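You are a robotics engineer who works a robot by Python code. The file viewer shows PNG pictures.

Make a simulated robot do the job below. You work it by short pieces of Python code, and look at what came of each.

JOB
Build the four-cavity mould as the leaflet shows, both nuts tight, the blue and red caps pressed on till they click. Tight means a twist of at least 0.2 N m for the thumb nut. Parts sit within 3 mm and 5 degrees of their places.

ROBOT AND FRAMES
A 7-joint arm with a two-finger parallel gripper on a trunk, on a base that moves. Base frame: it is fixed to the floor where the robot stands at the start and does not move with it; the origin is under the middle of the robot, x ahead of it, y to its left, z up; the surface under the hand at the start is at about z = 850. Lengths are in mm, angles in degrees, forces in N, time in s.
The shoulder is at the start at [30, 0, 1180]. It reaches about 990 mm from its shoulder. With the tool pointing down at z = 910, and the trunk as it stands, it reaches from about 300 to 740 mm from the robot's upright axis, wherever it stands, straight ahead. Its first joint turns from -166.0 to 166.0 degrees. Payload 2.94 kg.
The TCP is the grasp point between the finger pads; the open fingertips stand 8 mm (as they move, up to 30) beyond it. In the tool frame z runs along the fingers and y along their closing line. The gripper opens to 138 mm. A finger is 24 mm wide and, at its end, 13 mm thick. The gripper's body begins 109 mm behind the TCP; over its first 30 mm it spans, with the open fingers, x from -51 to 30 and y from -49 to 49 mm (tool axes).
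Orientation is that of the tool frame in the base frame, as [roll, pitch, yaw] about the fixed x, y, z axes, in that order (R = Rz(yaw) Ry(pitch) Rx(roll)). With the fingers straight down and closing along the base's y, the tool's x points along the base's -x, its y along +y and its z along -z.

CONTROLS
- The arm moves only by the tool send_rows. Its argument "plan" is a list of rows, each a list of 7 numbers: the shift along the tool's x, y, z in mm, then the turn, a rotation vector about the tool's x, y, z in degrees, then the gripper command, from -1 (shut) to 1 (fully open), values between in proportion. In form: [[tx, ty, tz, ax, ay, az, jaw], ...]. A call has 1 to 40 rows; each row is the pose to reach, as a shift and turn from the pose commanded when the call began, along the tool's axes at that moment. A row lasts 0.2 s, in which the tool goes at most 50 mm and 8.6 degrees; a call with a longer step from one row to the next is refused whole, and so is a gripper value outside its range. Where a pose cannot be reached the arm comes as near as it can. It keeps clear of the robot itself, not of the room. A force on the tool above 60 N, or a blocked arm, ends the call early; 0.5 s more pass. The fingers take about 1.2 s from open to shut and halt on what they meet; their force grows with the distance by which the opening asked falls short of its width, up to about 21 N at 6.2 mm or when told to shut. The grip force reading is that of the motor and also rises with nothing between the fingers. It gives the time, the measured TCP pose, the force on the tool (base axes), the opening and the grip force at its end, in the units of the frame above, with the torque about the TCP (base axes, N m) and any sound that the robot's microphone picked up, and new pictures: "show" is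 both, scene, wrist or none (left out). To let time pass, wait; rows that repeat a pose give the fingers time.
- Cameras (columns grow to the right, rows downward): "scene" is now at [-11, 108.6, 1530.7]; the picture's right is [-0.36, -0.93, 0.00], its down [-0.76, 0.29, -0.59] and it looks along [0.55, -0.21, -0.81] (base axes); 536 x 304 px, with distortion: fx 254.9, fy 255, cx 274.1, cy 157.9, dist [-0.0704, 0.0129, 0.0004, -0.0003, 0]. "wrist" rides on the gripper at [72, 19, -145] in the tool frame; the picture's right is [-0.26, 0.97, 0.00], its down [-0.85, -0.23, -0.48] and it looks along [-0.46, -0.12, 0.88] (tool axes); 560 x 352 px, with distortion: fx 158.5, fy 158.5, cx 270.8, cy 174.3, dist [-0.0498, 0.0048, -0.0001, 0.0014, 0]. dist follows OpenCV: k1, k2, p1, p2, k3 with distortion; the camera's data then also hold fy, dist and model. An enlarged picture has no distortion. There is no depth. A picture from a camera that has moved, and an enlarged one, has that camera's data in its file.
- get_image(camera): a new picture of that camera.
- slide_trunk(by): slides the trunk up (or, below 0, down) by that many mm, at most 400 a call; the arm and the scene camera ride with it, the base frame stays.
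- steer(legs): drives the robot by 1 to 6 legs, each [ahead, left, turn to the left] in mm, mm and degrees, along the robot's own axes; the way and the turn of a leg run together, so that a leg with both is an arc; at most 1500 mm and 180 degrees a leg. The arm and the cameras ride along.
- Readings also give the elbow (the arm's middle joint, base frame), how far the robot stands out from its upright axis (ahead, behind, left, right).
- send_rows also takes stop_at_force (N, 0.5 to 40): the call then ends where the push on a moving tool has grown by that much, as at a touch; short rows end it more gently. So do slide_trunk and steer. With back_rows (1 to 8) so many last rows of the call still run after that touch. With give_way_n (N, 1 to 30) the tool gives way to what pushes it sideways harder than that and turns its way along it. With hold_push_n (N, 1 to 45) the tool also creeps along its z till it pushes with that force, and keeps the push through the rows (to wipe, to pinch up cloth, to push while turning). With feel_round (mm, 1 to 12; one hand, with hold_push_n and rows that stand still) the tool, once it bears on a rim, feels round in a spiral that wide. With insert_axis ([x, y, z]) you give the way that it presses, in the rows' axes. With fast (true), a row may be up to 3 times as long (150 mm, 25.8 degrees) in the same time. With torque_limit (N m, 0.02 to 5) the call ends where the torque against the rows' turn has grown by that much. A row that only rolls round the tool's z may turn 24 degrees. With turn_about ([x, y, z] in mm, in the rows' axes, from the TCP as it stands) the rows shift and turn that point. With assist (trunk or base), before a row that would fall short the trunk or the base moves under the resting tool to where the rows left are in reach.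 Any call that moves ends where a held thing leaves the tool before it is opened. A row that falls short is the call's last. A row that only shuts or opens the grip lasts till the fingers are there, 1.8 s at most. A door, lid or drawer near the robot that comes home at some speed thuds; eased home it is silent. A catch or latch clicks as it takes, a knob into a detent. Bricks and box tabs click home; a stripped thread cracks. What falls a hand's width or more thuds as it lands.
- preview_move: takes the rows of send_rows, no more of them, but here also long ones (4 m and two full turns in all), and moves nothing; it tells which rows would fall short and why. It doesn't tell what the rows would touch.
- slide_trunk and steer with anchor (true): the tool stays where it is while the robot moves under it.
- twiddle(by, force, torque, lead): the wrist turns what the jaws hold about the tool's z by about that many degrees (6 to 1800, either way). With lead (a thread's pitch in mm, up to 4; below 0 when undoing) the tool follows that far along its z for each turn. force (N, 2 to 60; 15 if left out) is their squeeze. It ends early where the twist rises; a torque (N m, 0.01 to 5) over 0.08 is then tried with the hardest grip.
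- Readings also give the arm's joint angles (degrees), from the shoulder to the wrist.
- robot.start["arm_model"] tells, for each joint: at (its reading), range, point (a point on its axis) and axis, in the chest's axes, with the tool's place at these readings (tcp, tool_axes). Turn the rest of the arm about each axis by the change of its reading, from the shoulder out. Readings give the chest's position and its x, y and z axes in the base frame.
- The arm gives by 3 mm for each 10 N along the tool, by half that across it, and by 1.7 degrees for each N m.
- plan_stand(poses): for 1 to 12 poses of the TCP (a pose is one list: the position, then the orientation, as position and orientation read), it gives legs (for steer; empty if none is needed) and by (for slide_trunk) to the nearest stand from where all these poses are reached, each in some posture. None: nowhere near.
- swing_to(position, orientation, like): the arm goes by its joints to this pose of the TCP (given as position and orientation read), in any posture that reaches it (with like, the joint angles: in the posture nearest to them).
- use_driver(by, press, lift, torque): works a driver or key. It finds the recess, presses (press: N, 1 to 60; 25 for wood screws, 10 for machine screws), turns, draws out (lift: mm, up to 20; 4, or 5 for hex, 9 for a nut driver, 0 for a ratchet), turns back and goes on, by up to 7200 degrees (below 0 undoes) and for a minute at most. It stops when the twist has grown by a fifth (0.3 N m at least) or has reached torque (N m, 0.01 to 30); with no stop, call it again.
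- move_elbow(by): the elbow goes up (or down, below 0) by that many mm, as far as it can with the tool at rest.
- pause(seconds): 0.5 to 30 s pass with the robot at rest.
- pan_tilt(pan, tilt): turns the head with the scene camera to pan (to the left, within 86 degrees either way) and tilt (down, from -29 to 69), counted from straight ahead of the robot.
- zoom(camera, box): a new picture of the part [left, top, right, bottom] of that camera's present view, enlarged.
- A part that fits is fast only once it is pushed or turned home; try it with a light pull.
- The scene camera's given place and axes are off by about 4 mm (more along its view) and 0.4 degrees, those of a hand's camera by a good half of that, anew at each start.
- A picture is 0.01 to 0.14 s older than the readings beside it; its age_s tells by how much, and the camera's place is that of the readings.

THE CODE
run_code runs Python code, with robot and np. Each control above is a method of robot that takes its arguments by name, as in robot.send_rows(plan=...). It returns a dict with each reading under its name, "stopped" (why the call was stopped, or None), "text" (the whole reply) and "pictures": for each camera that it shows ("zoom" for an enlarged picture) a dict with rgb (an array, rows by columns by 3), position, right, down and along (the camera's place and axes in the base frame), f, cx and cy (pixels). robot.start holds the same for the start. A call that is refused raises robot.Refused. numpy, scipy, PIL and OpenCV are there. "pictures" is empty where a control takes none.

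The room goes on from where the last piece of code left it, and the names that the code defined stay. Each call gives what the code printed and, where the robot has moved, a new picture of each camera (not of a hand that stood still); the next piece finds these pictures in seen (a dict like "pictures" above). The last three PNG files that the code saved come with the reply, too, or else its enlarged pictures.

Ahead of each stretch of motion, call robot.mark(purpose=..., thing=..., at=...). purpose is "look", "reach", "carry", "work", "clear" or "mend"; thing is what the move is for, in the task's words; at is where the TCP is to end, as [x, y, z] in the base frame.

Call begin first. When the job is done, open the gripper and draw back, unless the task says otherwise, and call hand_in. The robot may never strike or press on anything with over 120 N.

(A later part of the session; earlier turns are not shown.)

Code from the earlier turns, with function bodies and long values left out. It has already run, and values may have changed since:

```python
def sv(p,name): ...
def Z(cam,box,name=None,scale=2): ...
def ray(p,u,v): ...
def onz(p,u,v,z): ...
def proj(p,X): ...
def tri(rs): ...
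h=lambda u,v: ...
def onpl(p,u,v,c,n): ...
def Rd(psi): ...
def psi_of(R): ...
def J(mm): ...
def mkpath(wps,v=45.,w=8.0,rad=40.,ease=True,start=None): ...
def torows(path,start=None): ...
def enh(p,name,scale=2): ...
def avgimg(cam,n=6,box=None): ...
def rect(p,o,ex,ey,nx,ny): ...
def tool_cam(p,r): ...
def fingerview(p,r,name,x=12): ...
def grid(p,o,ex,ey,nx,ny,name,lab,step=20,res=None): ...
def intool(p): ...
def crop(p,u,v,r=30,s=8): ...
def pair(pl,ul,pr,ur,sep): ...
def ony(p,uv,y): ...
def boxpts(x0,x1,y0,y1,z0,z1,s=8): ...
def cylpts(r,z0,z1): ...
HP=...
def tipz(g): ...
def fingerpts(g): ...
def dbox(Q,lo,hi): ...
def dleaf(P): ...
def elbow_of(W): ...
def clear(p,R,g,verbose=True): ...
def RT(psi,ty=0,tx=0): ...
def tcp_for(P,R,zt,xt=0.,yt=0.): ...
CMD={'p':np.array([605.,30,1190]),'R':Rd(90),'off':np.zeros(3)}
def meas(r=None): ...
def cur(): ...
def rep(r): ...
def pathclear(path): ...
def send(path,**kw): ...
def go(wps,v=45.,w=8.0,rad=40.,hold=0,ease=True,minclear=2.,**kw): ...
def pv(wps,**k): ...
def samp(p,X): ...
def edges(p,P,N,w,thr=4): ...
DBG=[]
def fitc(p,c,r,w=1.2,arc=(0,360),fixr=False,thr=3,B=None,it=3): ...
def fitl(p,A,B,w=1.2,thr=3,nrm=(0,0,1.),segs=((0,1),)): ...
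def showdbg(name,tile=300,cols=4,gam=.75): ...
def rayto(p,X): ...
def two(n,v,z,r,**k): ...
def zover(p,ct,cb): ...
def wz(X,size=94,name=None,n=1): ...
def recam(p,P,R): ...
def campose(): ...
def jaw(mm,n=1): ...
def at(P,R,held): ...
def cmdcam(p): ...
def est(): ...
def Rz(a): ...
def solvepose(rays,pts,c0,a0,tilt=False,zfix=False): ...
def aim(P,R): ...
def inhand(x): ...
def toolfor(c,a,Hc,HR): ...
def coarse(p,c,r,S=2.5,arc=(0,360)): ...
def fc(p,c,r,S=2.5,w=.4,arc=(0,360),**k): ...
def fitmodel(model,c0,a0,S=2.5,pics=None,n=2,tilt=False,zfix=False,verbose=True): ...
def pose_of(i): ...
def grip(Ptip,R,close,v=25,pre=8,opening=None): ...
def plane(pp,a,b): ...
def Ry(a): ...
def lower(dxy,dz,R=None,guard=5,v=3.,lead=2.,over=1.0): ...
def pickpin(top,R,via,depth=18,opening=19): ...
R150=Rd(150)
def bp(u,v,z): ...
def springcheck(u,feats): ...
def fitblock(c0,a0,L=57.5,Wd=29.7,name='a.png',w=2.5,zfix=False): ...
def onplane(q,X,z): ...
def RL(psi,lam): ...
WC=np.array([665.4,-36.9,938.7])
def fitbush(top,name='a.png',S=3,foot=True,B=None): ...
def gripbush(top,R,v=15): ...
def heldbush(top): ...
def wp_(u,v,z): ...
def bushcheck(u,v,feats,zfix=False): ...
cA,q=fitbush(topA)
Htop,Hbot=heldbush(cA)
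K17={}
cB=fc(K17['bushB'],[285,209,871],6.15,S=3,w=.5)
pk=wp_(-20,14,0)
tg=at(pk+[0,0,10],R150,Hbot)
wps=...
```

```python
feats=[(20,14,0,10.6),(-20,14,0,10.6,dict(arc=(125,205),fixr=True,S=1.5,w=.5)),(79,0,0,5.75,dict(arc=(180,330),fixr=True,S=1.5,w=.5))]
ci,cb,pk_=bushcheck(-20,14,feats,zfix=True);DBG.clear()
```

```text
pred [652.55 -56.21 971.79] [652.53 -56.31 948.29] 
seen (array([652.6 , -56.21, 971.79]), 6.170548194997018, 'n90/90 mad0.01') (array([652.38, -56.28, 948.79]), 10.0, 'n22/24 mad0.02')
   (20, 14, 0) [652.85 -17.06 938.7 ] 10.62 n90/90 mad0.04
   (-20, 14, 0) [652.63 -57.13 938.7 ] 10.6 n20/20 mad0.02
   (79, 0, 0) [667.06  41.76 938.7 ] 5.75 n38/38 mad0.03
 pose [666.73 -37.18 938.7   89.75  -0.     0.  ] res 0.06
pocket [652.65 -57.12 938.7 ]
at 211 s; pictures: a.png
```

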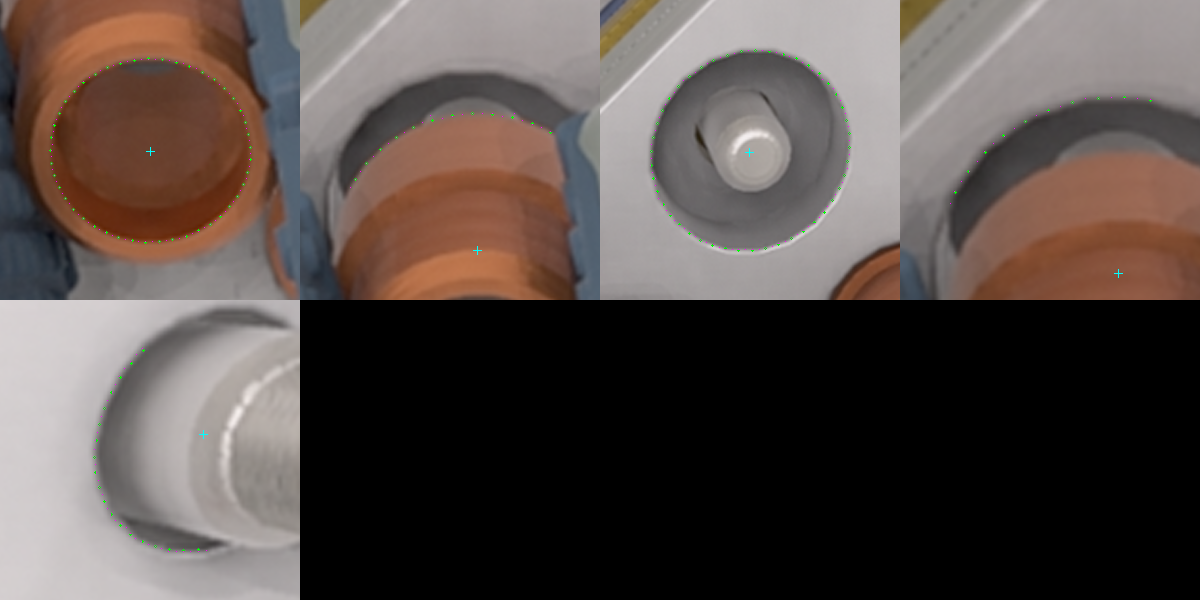

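```python
r=lower((0.15,-0.9),21.0,over=.8)
P,R=est();print(P+R@Htop,P+R@Hbot)
t0=P+R@Htop;q=wz(t0,n=2,name='b.png');print(fc(q,t0,6.15,S=1.5,w=.5));DBG.clear()
```

```text
rows 11 min clear (('rear/wx', np.float64(15.906759662943273)), array([652., -58., 988.]))
t 213.2 cmd [651.56 -57.82 970.2 ] tcp-cmd [ 0.54  0.02 -0.  ] [-0.17  0.1   0.  ] cam-cmd [ 0.42  0.92 -1.17] [-0.14  0.11  0.12] 
   F [0.6, -0.5, -0.5] T [0.01, -0.02, -0.02] gap 17.1 gf 16.7 elbow [328.1, -65.9, 1372.9] chest [-0.9, -0.5, 1178.7] | stop: None
    mean force: [0.14, 0.1, -0.59]
[651.94 -57.35 949.81] [651.9  -57.41 926.31]
(array([651.97, -57.31, 949.81]), 6.152681691764447, 'n88/90 mad0.03')
at 213 s; pictures: scene, wrist, b.png
```

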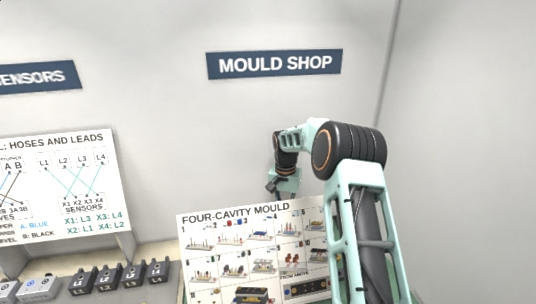

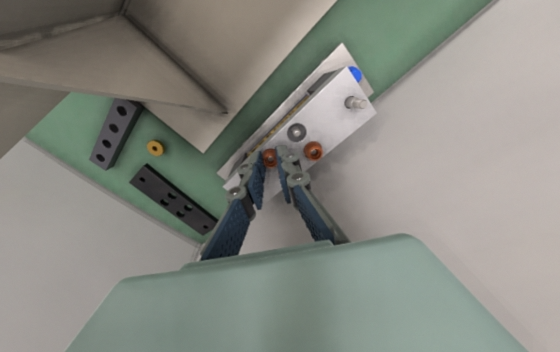

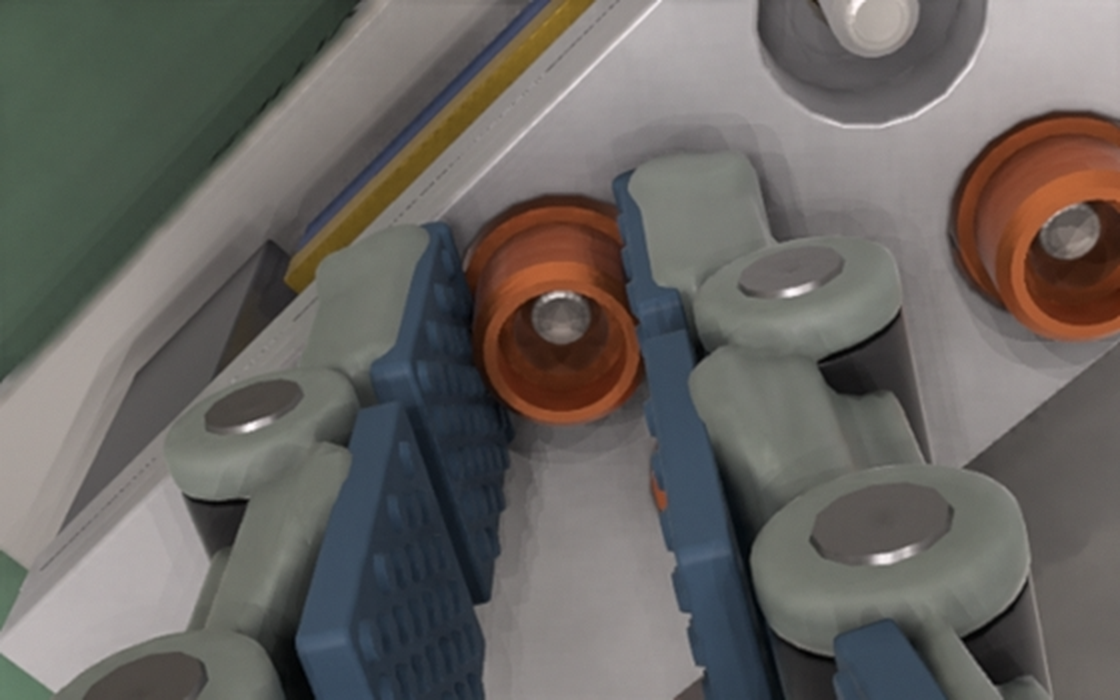

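```python
robot.mark(purpose='clear',thing='copper insert',at=[651,-57,1030])
r=jaw(22.5);del HP['held']
q=wz(t0,n=2,name='b.png');c=fc(q,t0,6.15,S=1.5,w=.5);print(c);DBG.clear()
topB=np.array([285.8,208.8,871.]);hov=tcp_for(topB+[0,0,16],R150,30)
wps=[(CMD['p']+[0,0,22],None,None,15),(np.array([648,-50,1070.]),R150,None),(np.array([612,70,1190.]),R150,30),(np.array([460,170,1190.]),R150,30),(np.array([300,207,1020.]),R150,32),(hov,R150,32,30)]
pv(wps)
```

```text
t 213.8 cmd [651.56 -57.82 970.2 ] tcp-cmd [0.64 0.02 0.1 ] [-0.17  0.1   0.  ] cam-cmd [ 0.44  0.82 -1.07] [-0.14  0.1   0.12] 
   F [0.6, 0.3, 1.1] T [0.01, 0.0, 0.0] gap 21.9 gf 0.1 elbow [328.1, -65.9, 1372.9] chest [-0.9, -0.5, 1178.7] | stop: None
    mean force: [-0.02, 0.16, 0.19]
(array([651.7 , -57.1 , 949.81]), 6.14570484300566, 'n86/90 mad0.01')
(('rear/wx', np.float64(15.906759662943273)), array([652., -58., 974.]))
22 every row is in reach
at 214 s; pictures: scene, wrist, b.png
```

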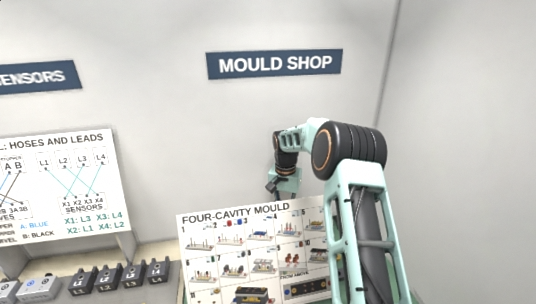

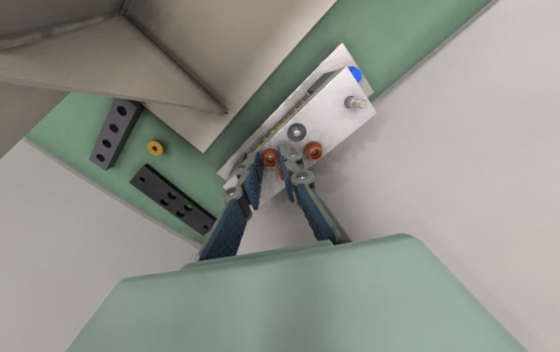

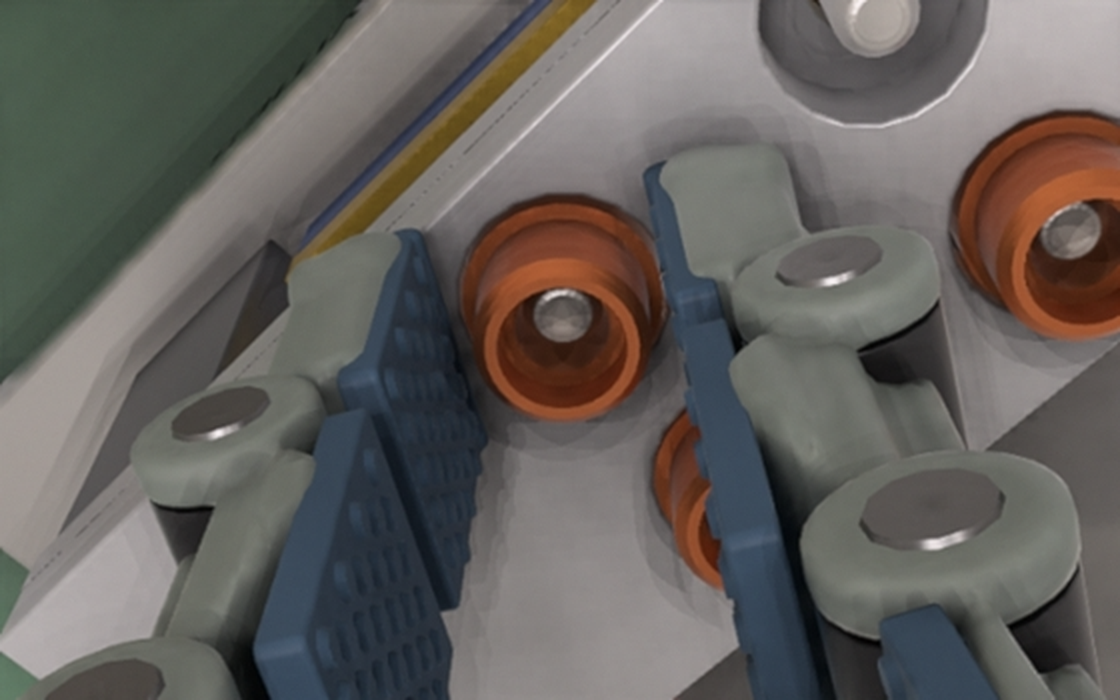

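```python
K17['nutR']=wz([524,-207.4,857],size=94,n=2);print(fc(K17['nutR'],[524,-207.4,859],4.9,S=3,w=.5))
K17['b1']=wz([533,-285,861],n=2);K17['b2']=wz([611,-294,861],n=2);DBG.clear()
robot.mark(purpose='reach',thing='copper insert',at=[286,209,891])
r=go(wps,hold=1)
cB,q=fitbush(topB,foot=False);showdbg('b.png');DBG.clear()
```

```text
(array([ 522.08, -208.58,  859.  ]), 5.0080491848434905, 'n86/90 mad0.04')
rows 23 min clear (('rear/wx', np.float64(15.906759662943273)), array([652., -58., 974.]))
t 218.6 cmd [285.8 208.8 917. ] tcp-cmd [ 0.8 -0.8 -2.7] [-0.27 -0.07  0.1 ] cam-cmd [ 0.26  0.04 -2.08] [-0.21 -0.03 -0.08] 
   F [-0.3, 0.0, 0.2] T [0.01, 0.0, 0.03] gap 31.0 gf 0.1 elbow [188.6, 67.7, 1491.9] chest [-0.9, -0.5, 1178.5] | stop: None
in (array([286.14, 208.78, 871.  ]), 6.115091658149147, 'n77/90 mad0.03') out (array([286.11, 208.79, 871.  ]), 7.324509255099006, 'n30/30 mad0.01')
at 219 s; pictures: scene, wrist, a.png, b.png
```

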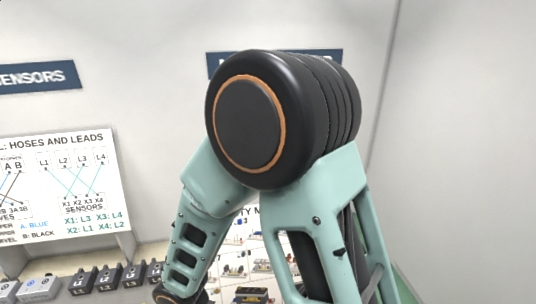

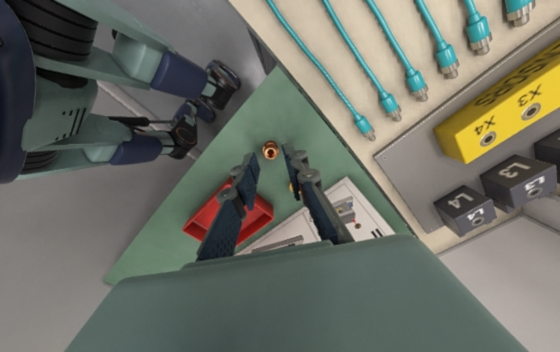

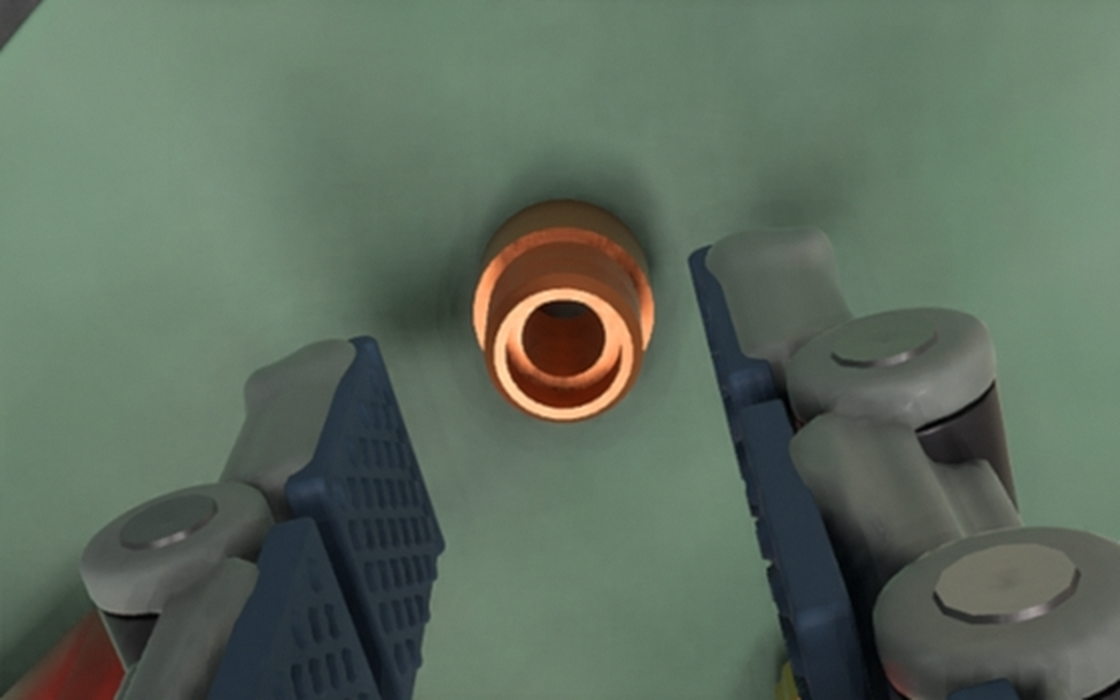

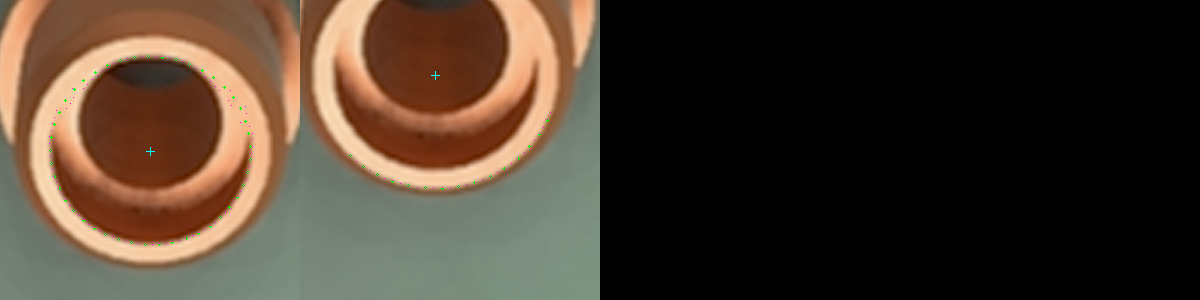

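```python
cB2=fc(q,[cB[0],cB[1],870.3],6.15,S=1.5,w=.5);print(cB2);DBG.clear();cB2=cB2[0]
r=gripbush(cB2,R150)
Htop,Hbot=heldbush(cB2)
HP['held']=boxpts(-10,10,-10,10,19,44)
pk=wp_(20,14,0);tg=at(pk+[0,-0.6,10],R150,Hbot);print(pk,tg)
wps=[(CMD['p']+[0,0,15],None,None,20),(np.array([300,207,1020.]),R150,None),(np.array([460,170,1195.]),R150,None),(np.array([612,80,1195.]),R150,None),(np.array([tg[0]+3,tg[1]+4,1080.]),R150,None),(tg+[0,0,30],R150,None,35),(tg,R150,None,15)]
pv(wps)
```

```text
(array([286.33, 208.58, 870.3 ]), 6.138408642313978, 'n77/90 mad0.03')
rows 5 min clear (('fing/leaf', np.float64(75.9655137279108)), array([286., 209., 893.]))
t 219.7 cmd [285.8  208.96 892.59] tcp-cmd [-0.3   0.74 -0.59] [-0.34 -0.22 -0.09] cam-cmd [ 0.75  0.36 -1.72] [-0.42 -0.16 -0.17] 
   F [0.4, 0.4, -0.2] T [0.03, -0.03, 0.02] gap 31.0 gf 0.1 elbow [204.7, 85.4, 1487.4] chest [-1.0, -0.5, 1178.5] | stop: None
t 220.5 cmd [285.8  208.96 892.59] tcp-cmd [ 0.    0.84 -0.69] [-0.26 -0.28 -0.09] cam-cmd [ 1.    0.49 -1.82] [-0.41 -0.18 -0.17] 
   F [-0.6, 0.7, -0.2] T [0.01, -0.01, 0.01] gap 15.6 gf 15.1 elbow [206.6, 84.3, 1482.2] chest [-0.9, -0.5, 1178.5] | stop: None
    mean force: [-0.12, -0.02, -0.09]
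held (array([286.51, 209.45, 870.3 ]), 6.183554710774569, 'n83/90 mad0.02')
[-0.2  -0.05 21.03]
[651.45 -16.86 938.7 ] [651.3  -17.32 993.23]
(('rear/wx', np.float64(14.579479686711693)), array([ 653.,  -15., 1053.]))
22 every row is in reach
at 221 s; pictures: scene, wrist, a.png
```

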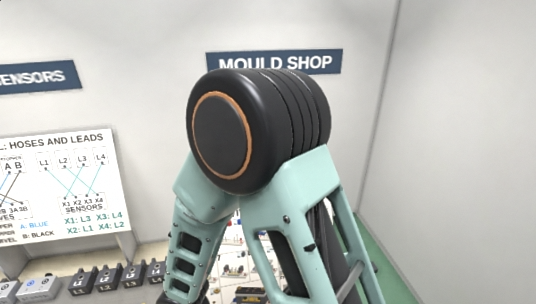

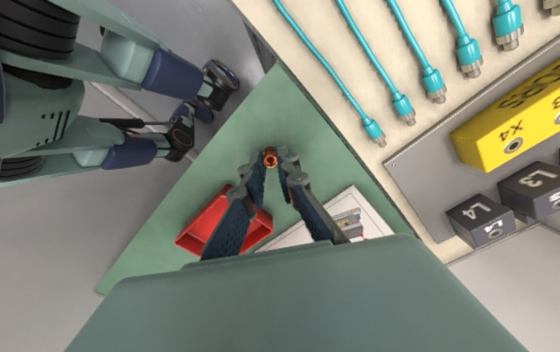

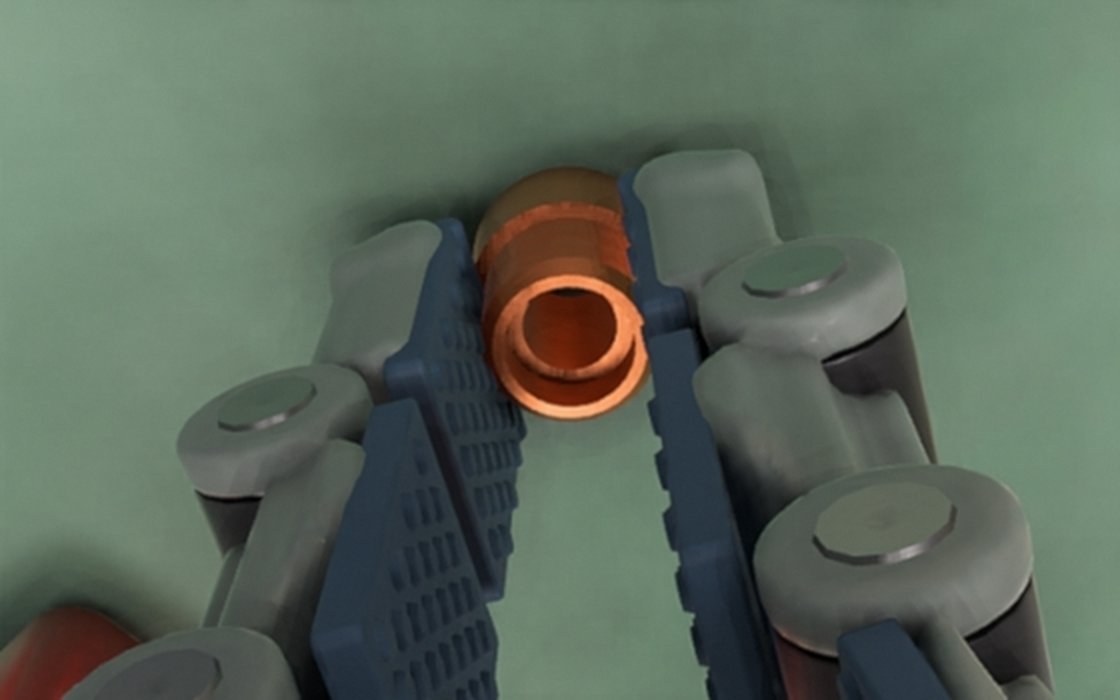

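```python
Htop=np.array([0.1,0.0,20.2]);Hbot=Htop+[0,0,23.5]
tg=at(pk+[0,-0.6,10],R150,Hbot)
wps=[(CMD['p']+[0,0,15],None,None,20),(np.array([300,207,1020.]),R150,None),(np.array([460,170,1195.]),R150,None),(np.array([612,80,1195.]),R150,None),(np.array([tg[0]+3,tg[1]+4,1080.]),R150,None),(tg+[0,0,30],R150,None,35),(tg,R150,None,15)]
robot.mark(purpose='carry',thing='copper insert',at=[651.4,-17,970])
r=go(wps,hold=2)
feats=[(20,14,0,10.6,dict(arc=(125,205),fixr=True,S=1.5,w=.5)),(79,0,0,5.75,dict(arc=(170,300),fixr=True,S=1.5,w=.5)),(-20,14,0,10.6,dict(arc=(130,250),fixr=True,S=1.,w=.4))]
q=wz(pk+[0,10,5],size=140,name='b.png')
ci,cb,pk_=bushcheck(20,14,feats,zfix=True);DBG.clear()
```

```text
rows 24 min clear (('rear/wx', np.float64(14.358884599755925)), array([ 653.,  -15., 1053.]))
t 225.4 cmd [651.54 -17.51 992.4 ] tcp-cmd [ 0.36  0.11 -1.1 ] [-0.14 -0.04 -0.  ] cam-cmd [ 2.03  1.11 -0.96] [-0.18 -0.09 -0.11] 
   F [-0.4, 0.4, -0.5] T [-0.01, 0.0, 0.02] gap 15.6 gf 14.6 elbow [321.2, -52.0, 1383.9] chest [-0.8, -0.5, 1178.5] | stop: None
    mean force: [0.17, -0.25, -0.53]
pred [652.67 -16.91 971.17] [652.7  -16.97 947.67] 
seen (array([652.74, -16.92, 971.17]), 6.17501245052732, 'n88/90 mad0.02') (array([652.59, -17.  , 948.17]), 10.0, 'n24/24 mad0.03')
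   (20, 14, 0) [651.52 -16.64 938.7 ] 10.6 n20/20 mad0.03
   (79, 0, 0) [665.41  41.86 938.7 ] 5.75 n33/33 mad0.03
   (-20, 14, 0) [650.73 -57.09 938.7 ] 10.6 n13/30 mad0.11
 pose [665.04 -37.02 938.7   89.62  -0.     0.  ] res 0.34
pocket [651.17 -16.92 938.7 ]
at 225 s; pictures: scene, wrist, b.png, a.png
```

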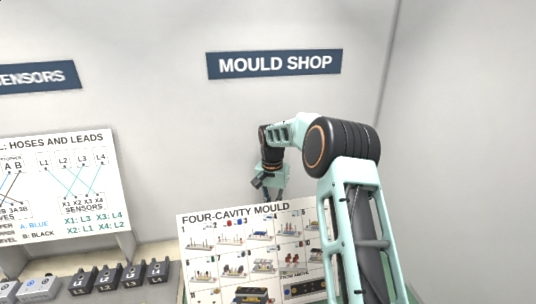

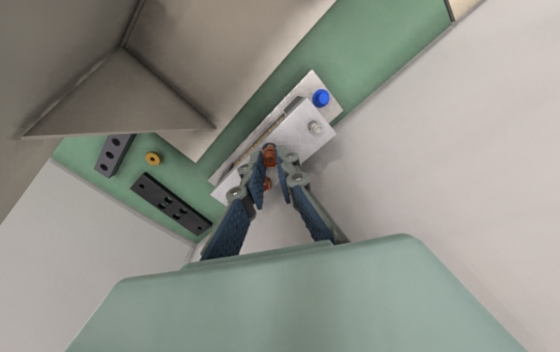

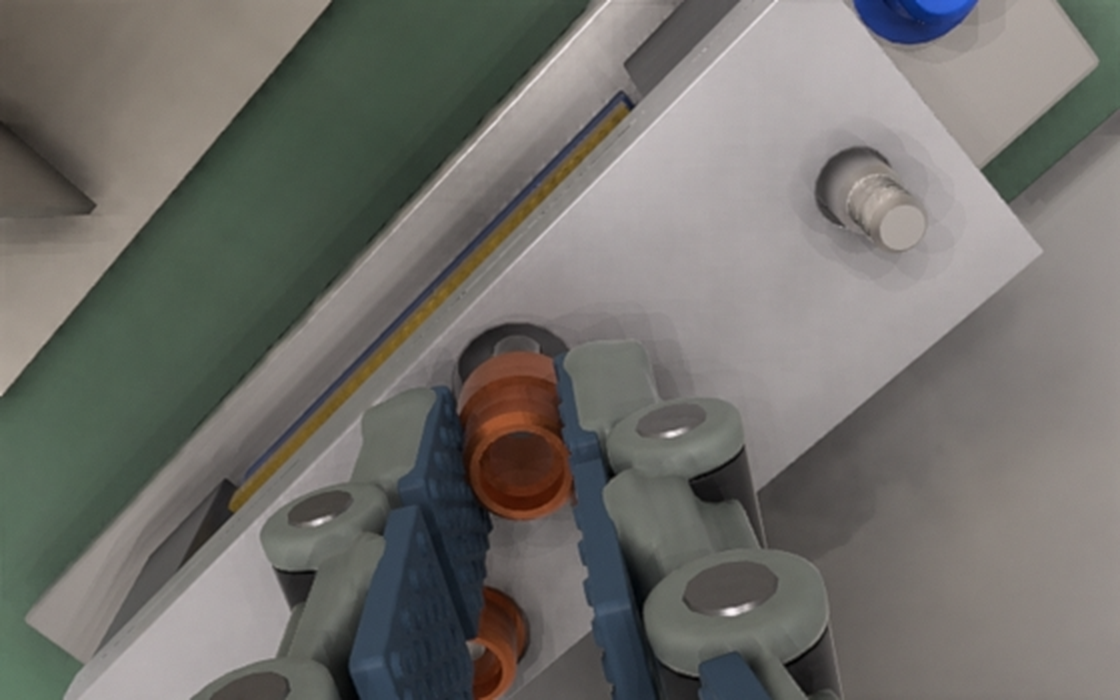

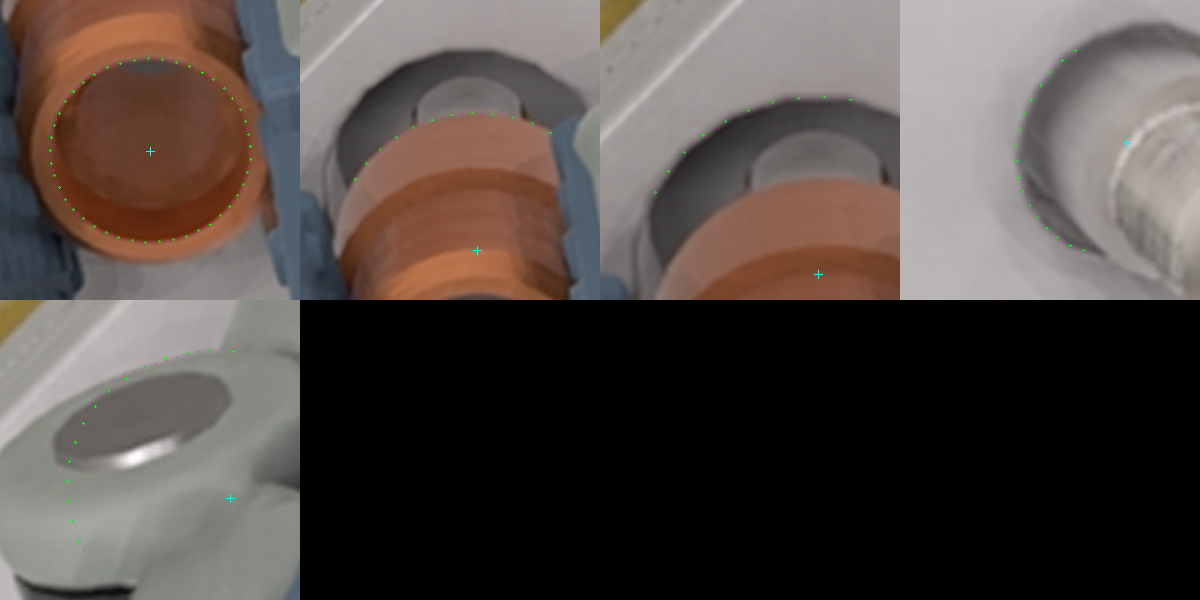

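```python
r=lower((-0.9,0.05),21.6,over=.8)
P,R=est();print(P+R@Htop,P+R@Hbot)
t0=P+R@Htop;q=wz(t0,n=2,name='b.png');print(fc(q,t0,6.15,S=1.5,w=.5));DBG.clear()
```

```text
rows 11 min clear (('rear/wx', np.float64(16.70535405501346)), array([651., -17., 991.]))
t 227.8 cmd [650.64 -17.46 970.  ] tcp-cmd [ 0.56  0.56 -0.9 ] [-0.05 -0.09 -0.  ] cam-cmd [ 1.    0.51 -0.65] [-0.13 -0.14 -0.08] 
   F [-0.1, -0.2, 1.5] T [0.01, -0.03, 0.0] gap 15.6 gf 15.4 elbow [328.3, -52.1, 1378.6] chest [-1.0, -0.5, 1178.5] | stop: None
    mean force: [-0.12, 0.19, 0.76]
[651.37 -16.91 949.02] [651.42 -16.94 925.52]
(array([651.41, -16.86, 949.02]), 6.15351589843109, 'n83/90 mad0.02')
at 228 s; pictures: scene, wrist, b.png
```

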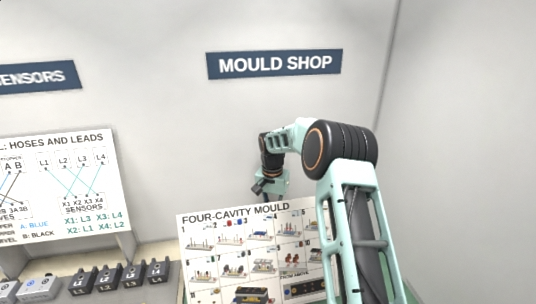

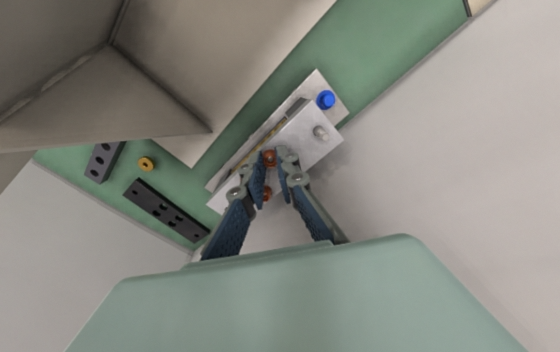

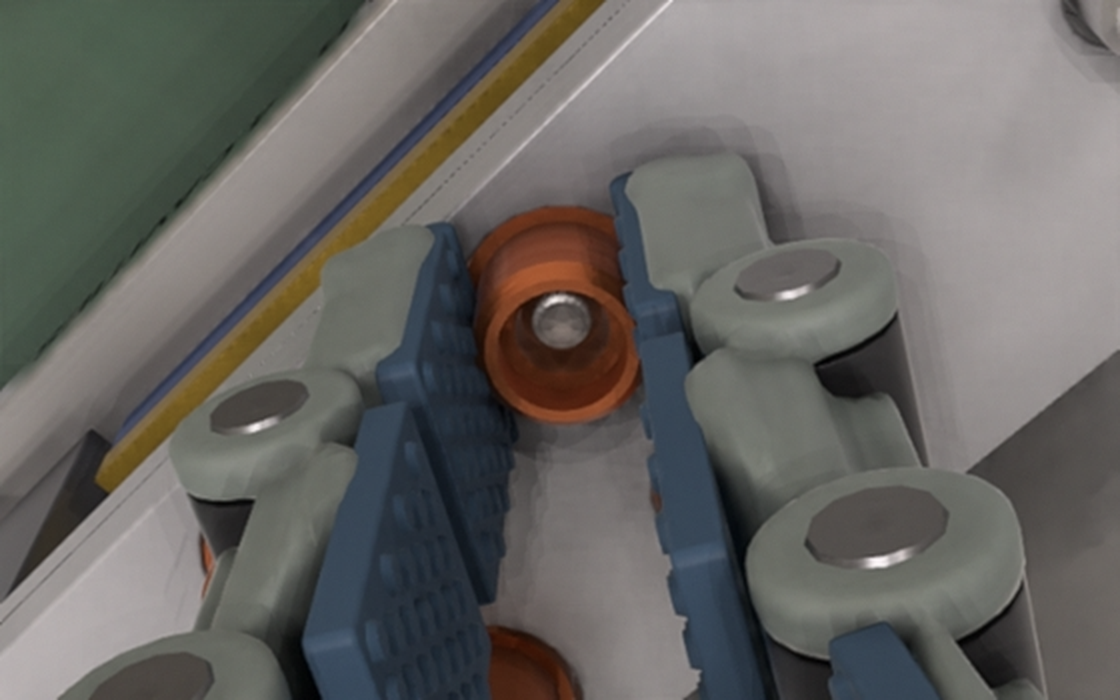

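```python
robot.mark(purpose='clear',thing='copper insert',at=[655,-95,1030])
r=jaw(22.5);del HP['held']
wps=[(CMD['p']+[0,0,24],None,None,15),(np.array([651,-25,1025.]),R150,None),(np.array([655,-95,1030.]),Rd(156),50)]
r=go(wps,rad=25,hold=1)
q=wz(WC+[0,0,5],size=140,name='b.png')
for u,v in((20,14),(20,-14),(-20,14),(-20,-14)):
    t=wp_(u,v,11.5);qq=wz(t,n=2);print(u,v,t,fc(qq,t,6.15,S=2,w=.5))
DBG.clear()
```

```text
t 228.4 cmd [650.64 -17.46 970.  ] tcp-cmd [ 0.36  0.66 -0.9 ] [-0.05 -0.09 -0.  ] cam-cmd [ 0.81  0.48 -0.67] [-0.1  -0.15 -0.08] 
   F [0.0, 0.4, 2.8] T [0.02, 0.0, 0.01] gap 22.4 gf 0.3 elbow [328.3, -52.1, 1378.6] chest [-1.1, -0.5, 1178.5] | stop: None
    mean force: [0.35, 0.14, 1.94]
rows 7 min clear (('rear/wx', np.float64(12.793536910310763)), array([ 655.,  -95., 1030.]))
t 230.2 cmd [ 655.  -95. 1030.] tcp-cmd [ 0.3 -0.3  0.2] [-0.18  0.08 -0.1 ] cam-cmd [ 1.69 -0.33  0.31] [-0.35  0.08 -0.2 ] 
   F [0.1, 0.7, -1.1] T [-0.02, -0.01, -0.04] gap 50.6 gf 0.0 elbow [315.9, -82.6, 1385.1] chest [-0.9, -0.5, 1178.5] | stop: None
20 14 [651.45 -16.86 950.2 ] (array([651.2 , -17.27, 950.2 ]), 6.149871025278668, 'n82/90 mad0.03')
20 -14 [679.45 -16.94 950.2 ] (array([680.2 , -17.56, 950.2 ]), 6.131485629404509, 'n84/90 mad0.04')
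-20 14 [651.35 -56.86 950.2 ] (array([651.88, -58.11, 950.2 ]), 6.173381450097754, 'n90/90 mad0.03')
-20 -14 [679.35 -56.94 950.2 ] (array([679.93, -58.19, 950.2 ]), 6.128392347772462, 'n63/90 mad0.04')
at 230 s; pictures: scene, wrist, b.png
```

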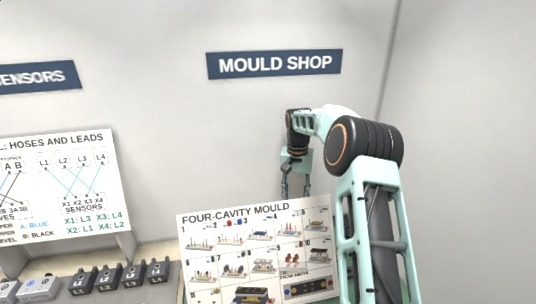

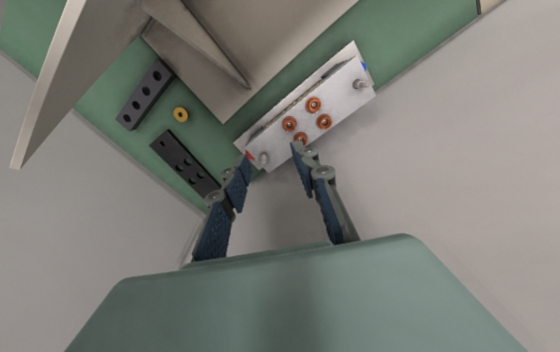

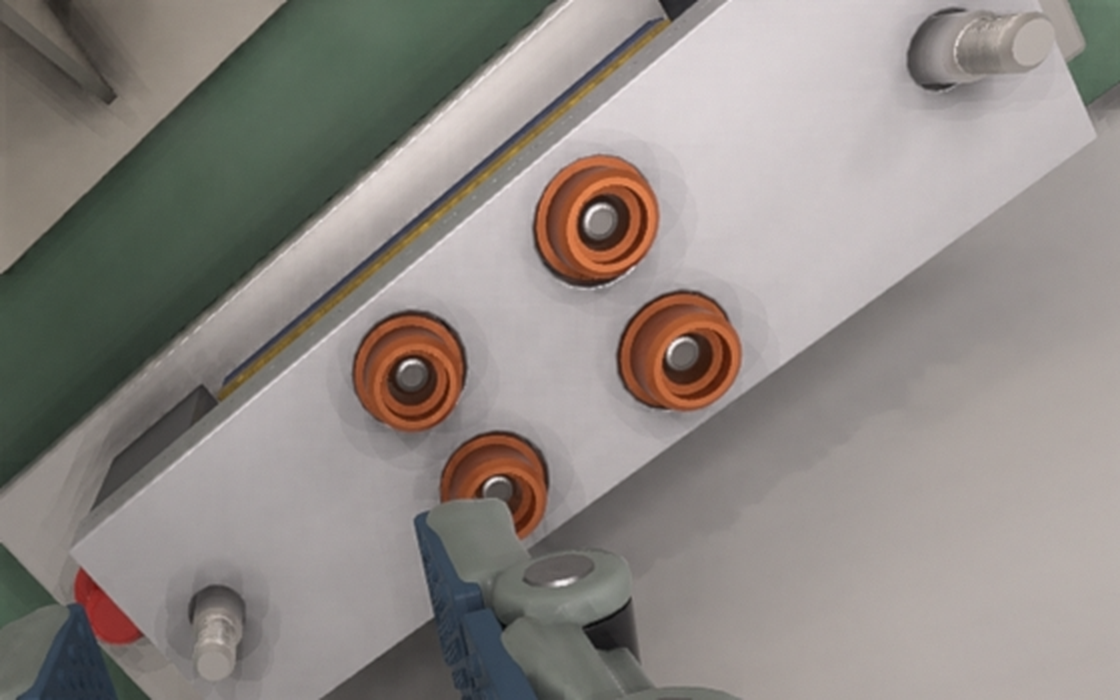

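```python
K18={}
K18['nutR']=wz([523,-208,857],size=70,n=3,name='a.png');print(fc(K18['nutR'],[523,-208,859],4.9,S=3,w=.5))
K18['b']=wz([580,-290,861],size=140,n=3,name='b.png')
K18['b1']=wz([533,-285,861],n=3);print(fc(K18['b1'],[533,-285,861],5.75,S=3,w=.5))
DBG.clear()
```

```text
(array([ 522.75, -209.44,  859.  ]), 5.012463075181726, 'n90/90 mad0.04')
(array([ 533.28, -285.34,  861.  ]), 5.671986715815987, 'n88/90 mad0.03')
at 230 s; pictures: a.png, b.png
```

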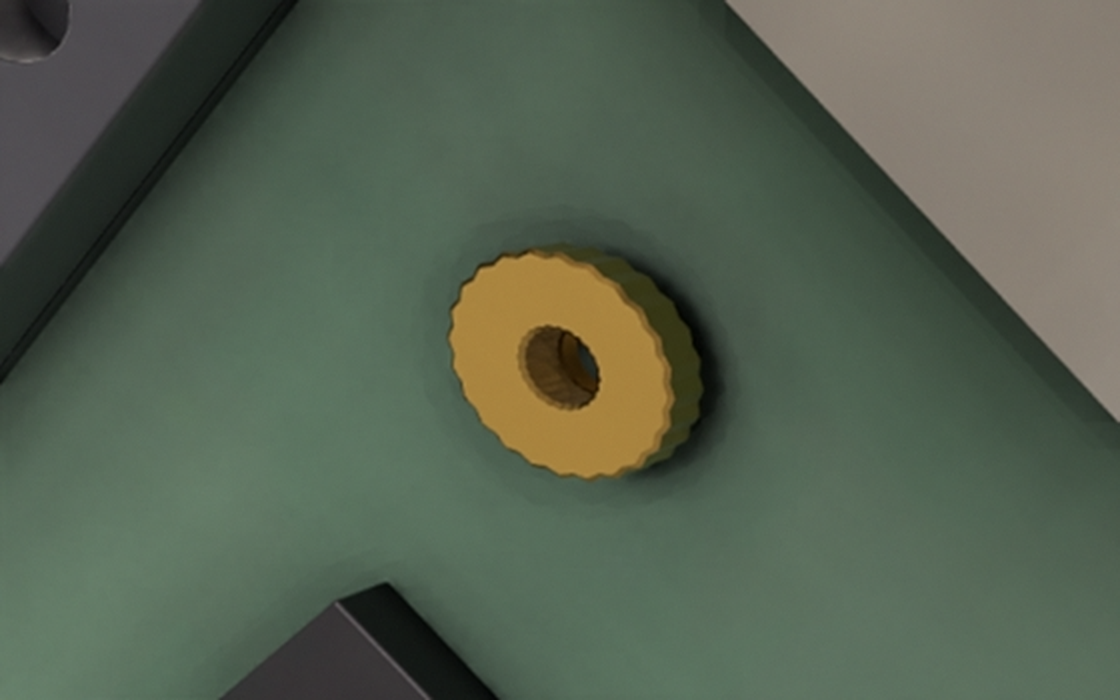

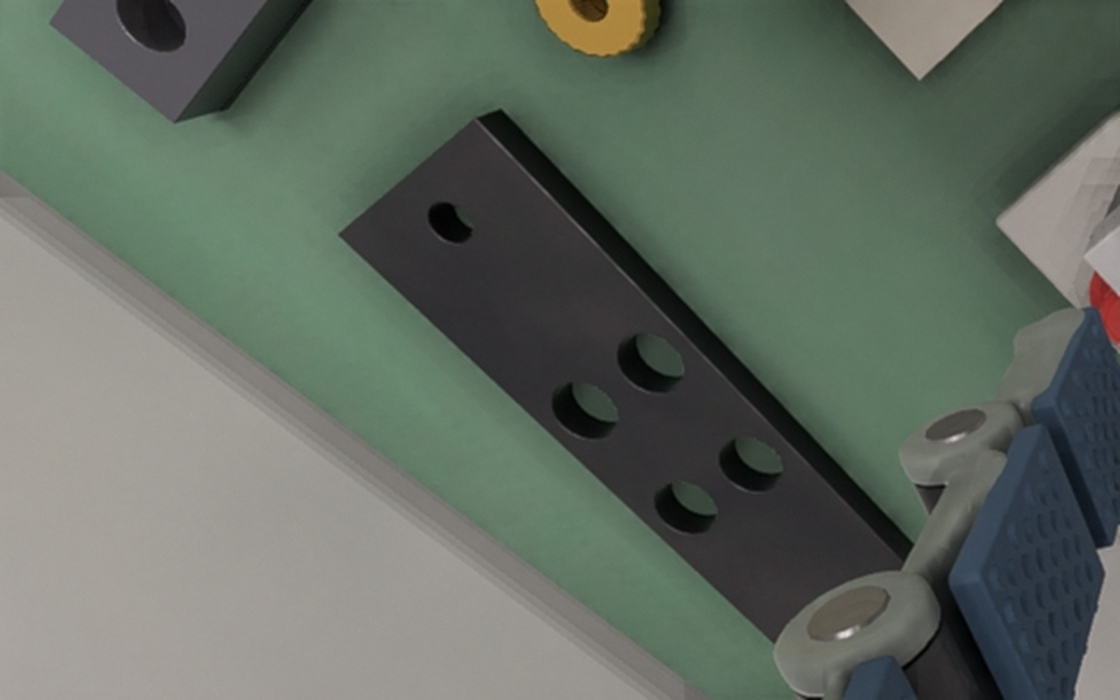

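```python
RB=Rd(173.6)
hov=np.array([611.3,-294,912.])
wps=[(np.array([625,-260,1020.]),Rd(170),70),(hov+[0,0,40],RB,70,35),(hov,RB,70,25)]
robot.mark(purpose='reach',thing='black plate',at=[611,-294,881])
r=go(wps,hold=1)
BLACK=[(79,0,0,5.7),(-79,0,0,5.7),(20,14,0,9.),(20,-14,0,9.),(-20,14,0,9.),(-20,-14,0,9.)]
q=wz([611,-294,861],size=200,name='b.png')
xb,rays,pts=fitmodel(BLACK,[611.3,-294,861],173.6,S=3);showdbg('a.png');DBG.clear()
```

```text
rows 11 min clear (('rear/wx', np.float64(14.651549254845804)), array([ 653., -105., 1029.]))
t 232.6 cmd [ 611.3 -294.   912. ] tcp-cmd [-0.1 -0.5  0.4] [-0.3   0.03 -0.1 ] cam-cmd [ 0.83 -0.25 -1.2 ] [-0.33  0.05 -0.17] 
   F [-0.7, -0.1, 0.3] T [-0.01, 0.0, 0.0] gap 69.9 gf 0.0 elbow [305.3, -186.1, 1319.9] chest [-0.9, -0.6, 1178.9] | stop: None
   (79, 0, 0) [ 532.3  -285.97  861.  ] 5.89 n75/90 mad0.06
   (-79, 0, 0) [ 688.37 -302.71  861.  ] 5.62 n90/90 mad0.07
   (20, 14, 0) [ 589.37 -306.43  861.  ] 8.97 n69/90 mad0.13
   (20, -14, 0) [ 592.56 -278.72  861.  ] 8.99 n69/90 mad0.14
   (-20, 14, 0) [ 628.78 -310.25  861.  ] 9.23 n81/90 mad0.07
   (-20, -14, 0) [ 631.67 -282.71  861.  ] 9.27 n82/90 mad0.09
 pose [ 610.99 -294.67  859.58  173.92    0.      0.  ] res 0.32
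at 233 s; pictures: scene, wrist, b.png, a.png
```

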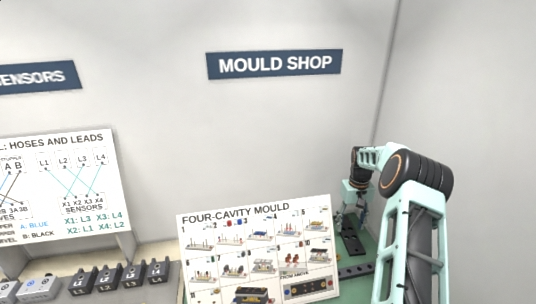

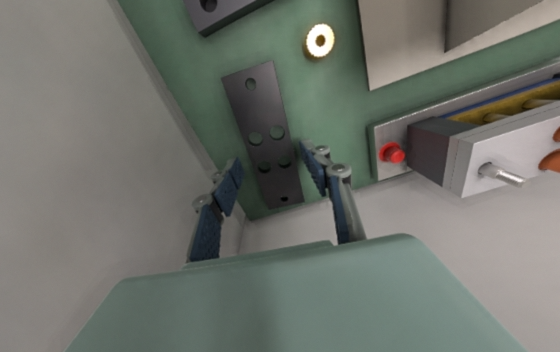

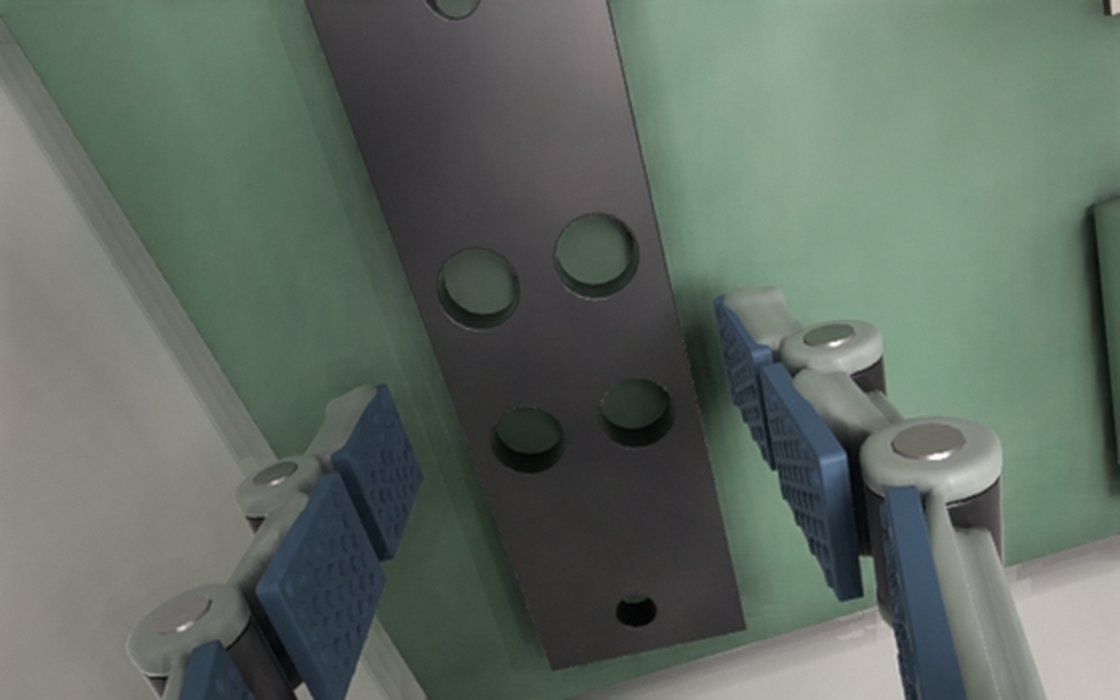

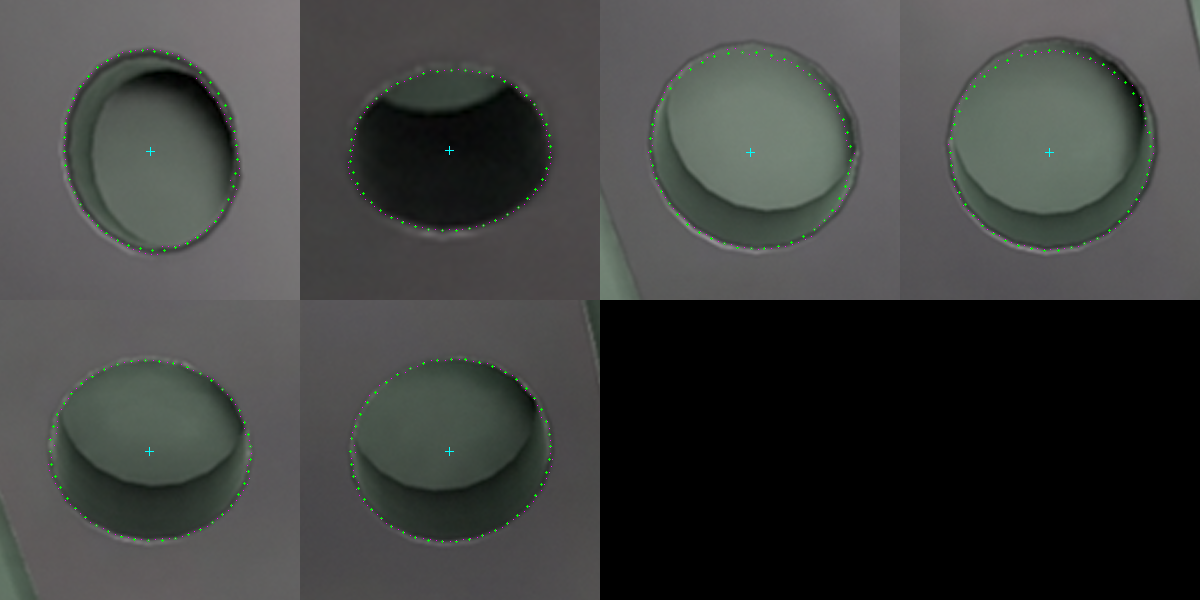

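```python
Rb=Rz(xb[3]);cb_=xb[:3]
def bk(u,v,z=0): return cb_+Rb@np.array([u,v,z],float)
for v in(29,-29):
    q=wz(bk(40,v),n=2);A,B,s=fitl(q,bk(15,v),bk(65,v),w=2.);print(v,Rb.T@(A-cb_),Rb.T@(B-cb_),s)
q=wz(bk(94,0),n=2);A,B,s=fitl(q,bk(94,-22),bk(94,22),w=2.);print(Rb.T@(A-cb_),Rb.T@(B-cb_),s)
# thickness from far-side lower rims of the big holes
for u,v in((-20,14),(-20,-14)):
    q=wz(bk(u,v),n=2);ct=fc(q,bk(u,v),9.25,S=1,w=.5,arc=(-60,60));cl=fc(q,bk(u,v,-12),9.25,S=2,w=.6,arc=(-40,40),fixr=True);print(ct,cl,zover(q,cl[0],ct[0]))
showdbg('a.png');DBG.clear()
K19={};K19['nutR']=wz([523,-208.5,857],size=94,n=3,name='b.png')
c19=fc(K19['nutR'],[523,-208.5,859],5.0,S=3,w=.5);print(c19)
c18=fc(K18['nutR'],[523,-208,859],4.9,S=3,w=.5);c17=fc(K17['nutR'],[524,-207.4,859],4.9,S=3,w=.5)
print(tri([rayto(K19['nutR'],c19[0]),rayto(K18['nutR'],c18[0]),rayto(K17['nutR'],c17[0])]));DBG.clear()
q=Z('wrist',[360,60,560,210],'c.png')
```

```text
29 [15.   28.73  0.  ] [65.   28.63  0.  ] n39/40 mad0.02
-29 [ 15.   -29.12   0.  ] [ 65.   -29.06   0.  ] n31/40 mad0.03
[ 93.7 -22.    0. ] [94.13 22.    0.  ] n40/40 mad0.09
(array([ 628.88, -310.35,  859.58]), 9.701710357114077, 'n30/30 mad0.04') (array([ 629.47, -310.73,  847.58]), 9.25, 'n20/20 mad0.03') [ 628.85 -310.41  849.1 ]
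(array([ 631.93, -282.65,  859.58]), 9.698085096362757, 'n30/30 mad0.03') (array([ 632.54, -282.85,  847.58]), 9.25, 'n20/20 mad0.02') [ 631.91 -282.73  849.06]
(array([ 522.41, -206.75,  859.  ]), 5.011687394392252, 'n90/90 mad0.04')
(array([ 522.88, -207.6 ,  861.09]), [0.29, 0.81, 0.6])
at 233 s; pictures: a.png, b.png, c.png
```

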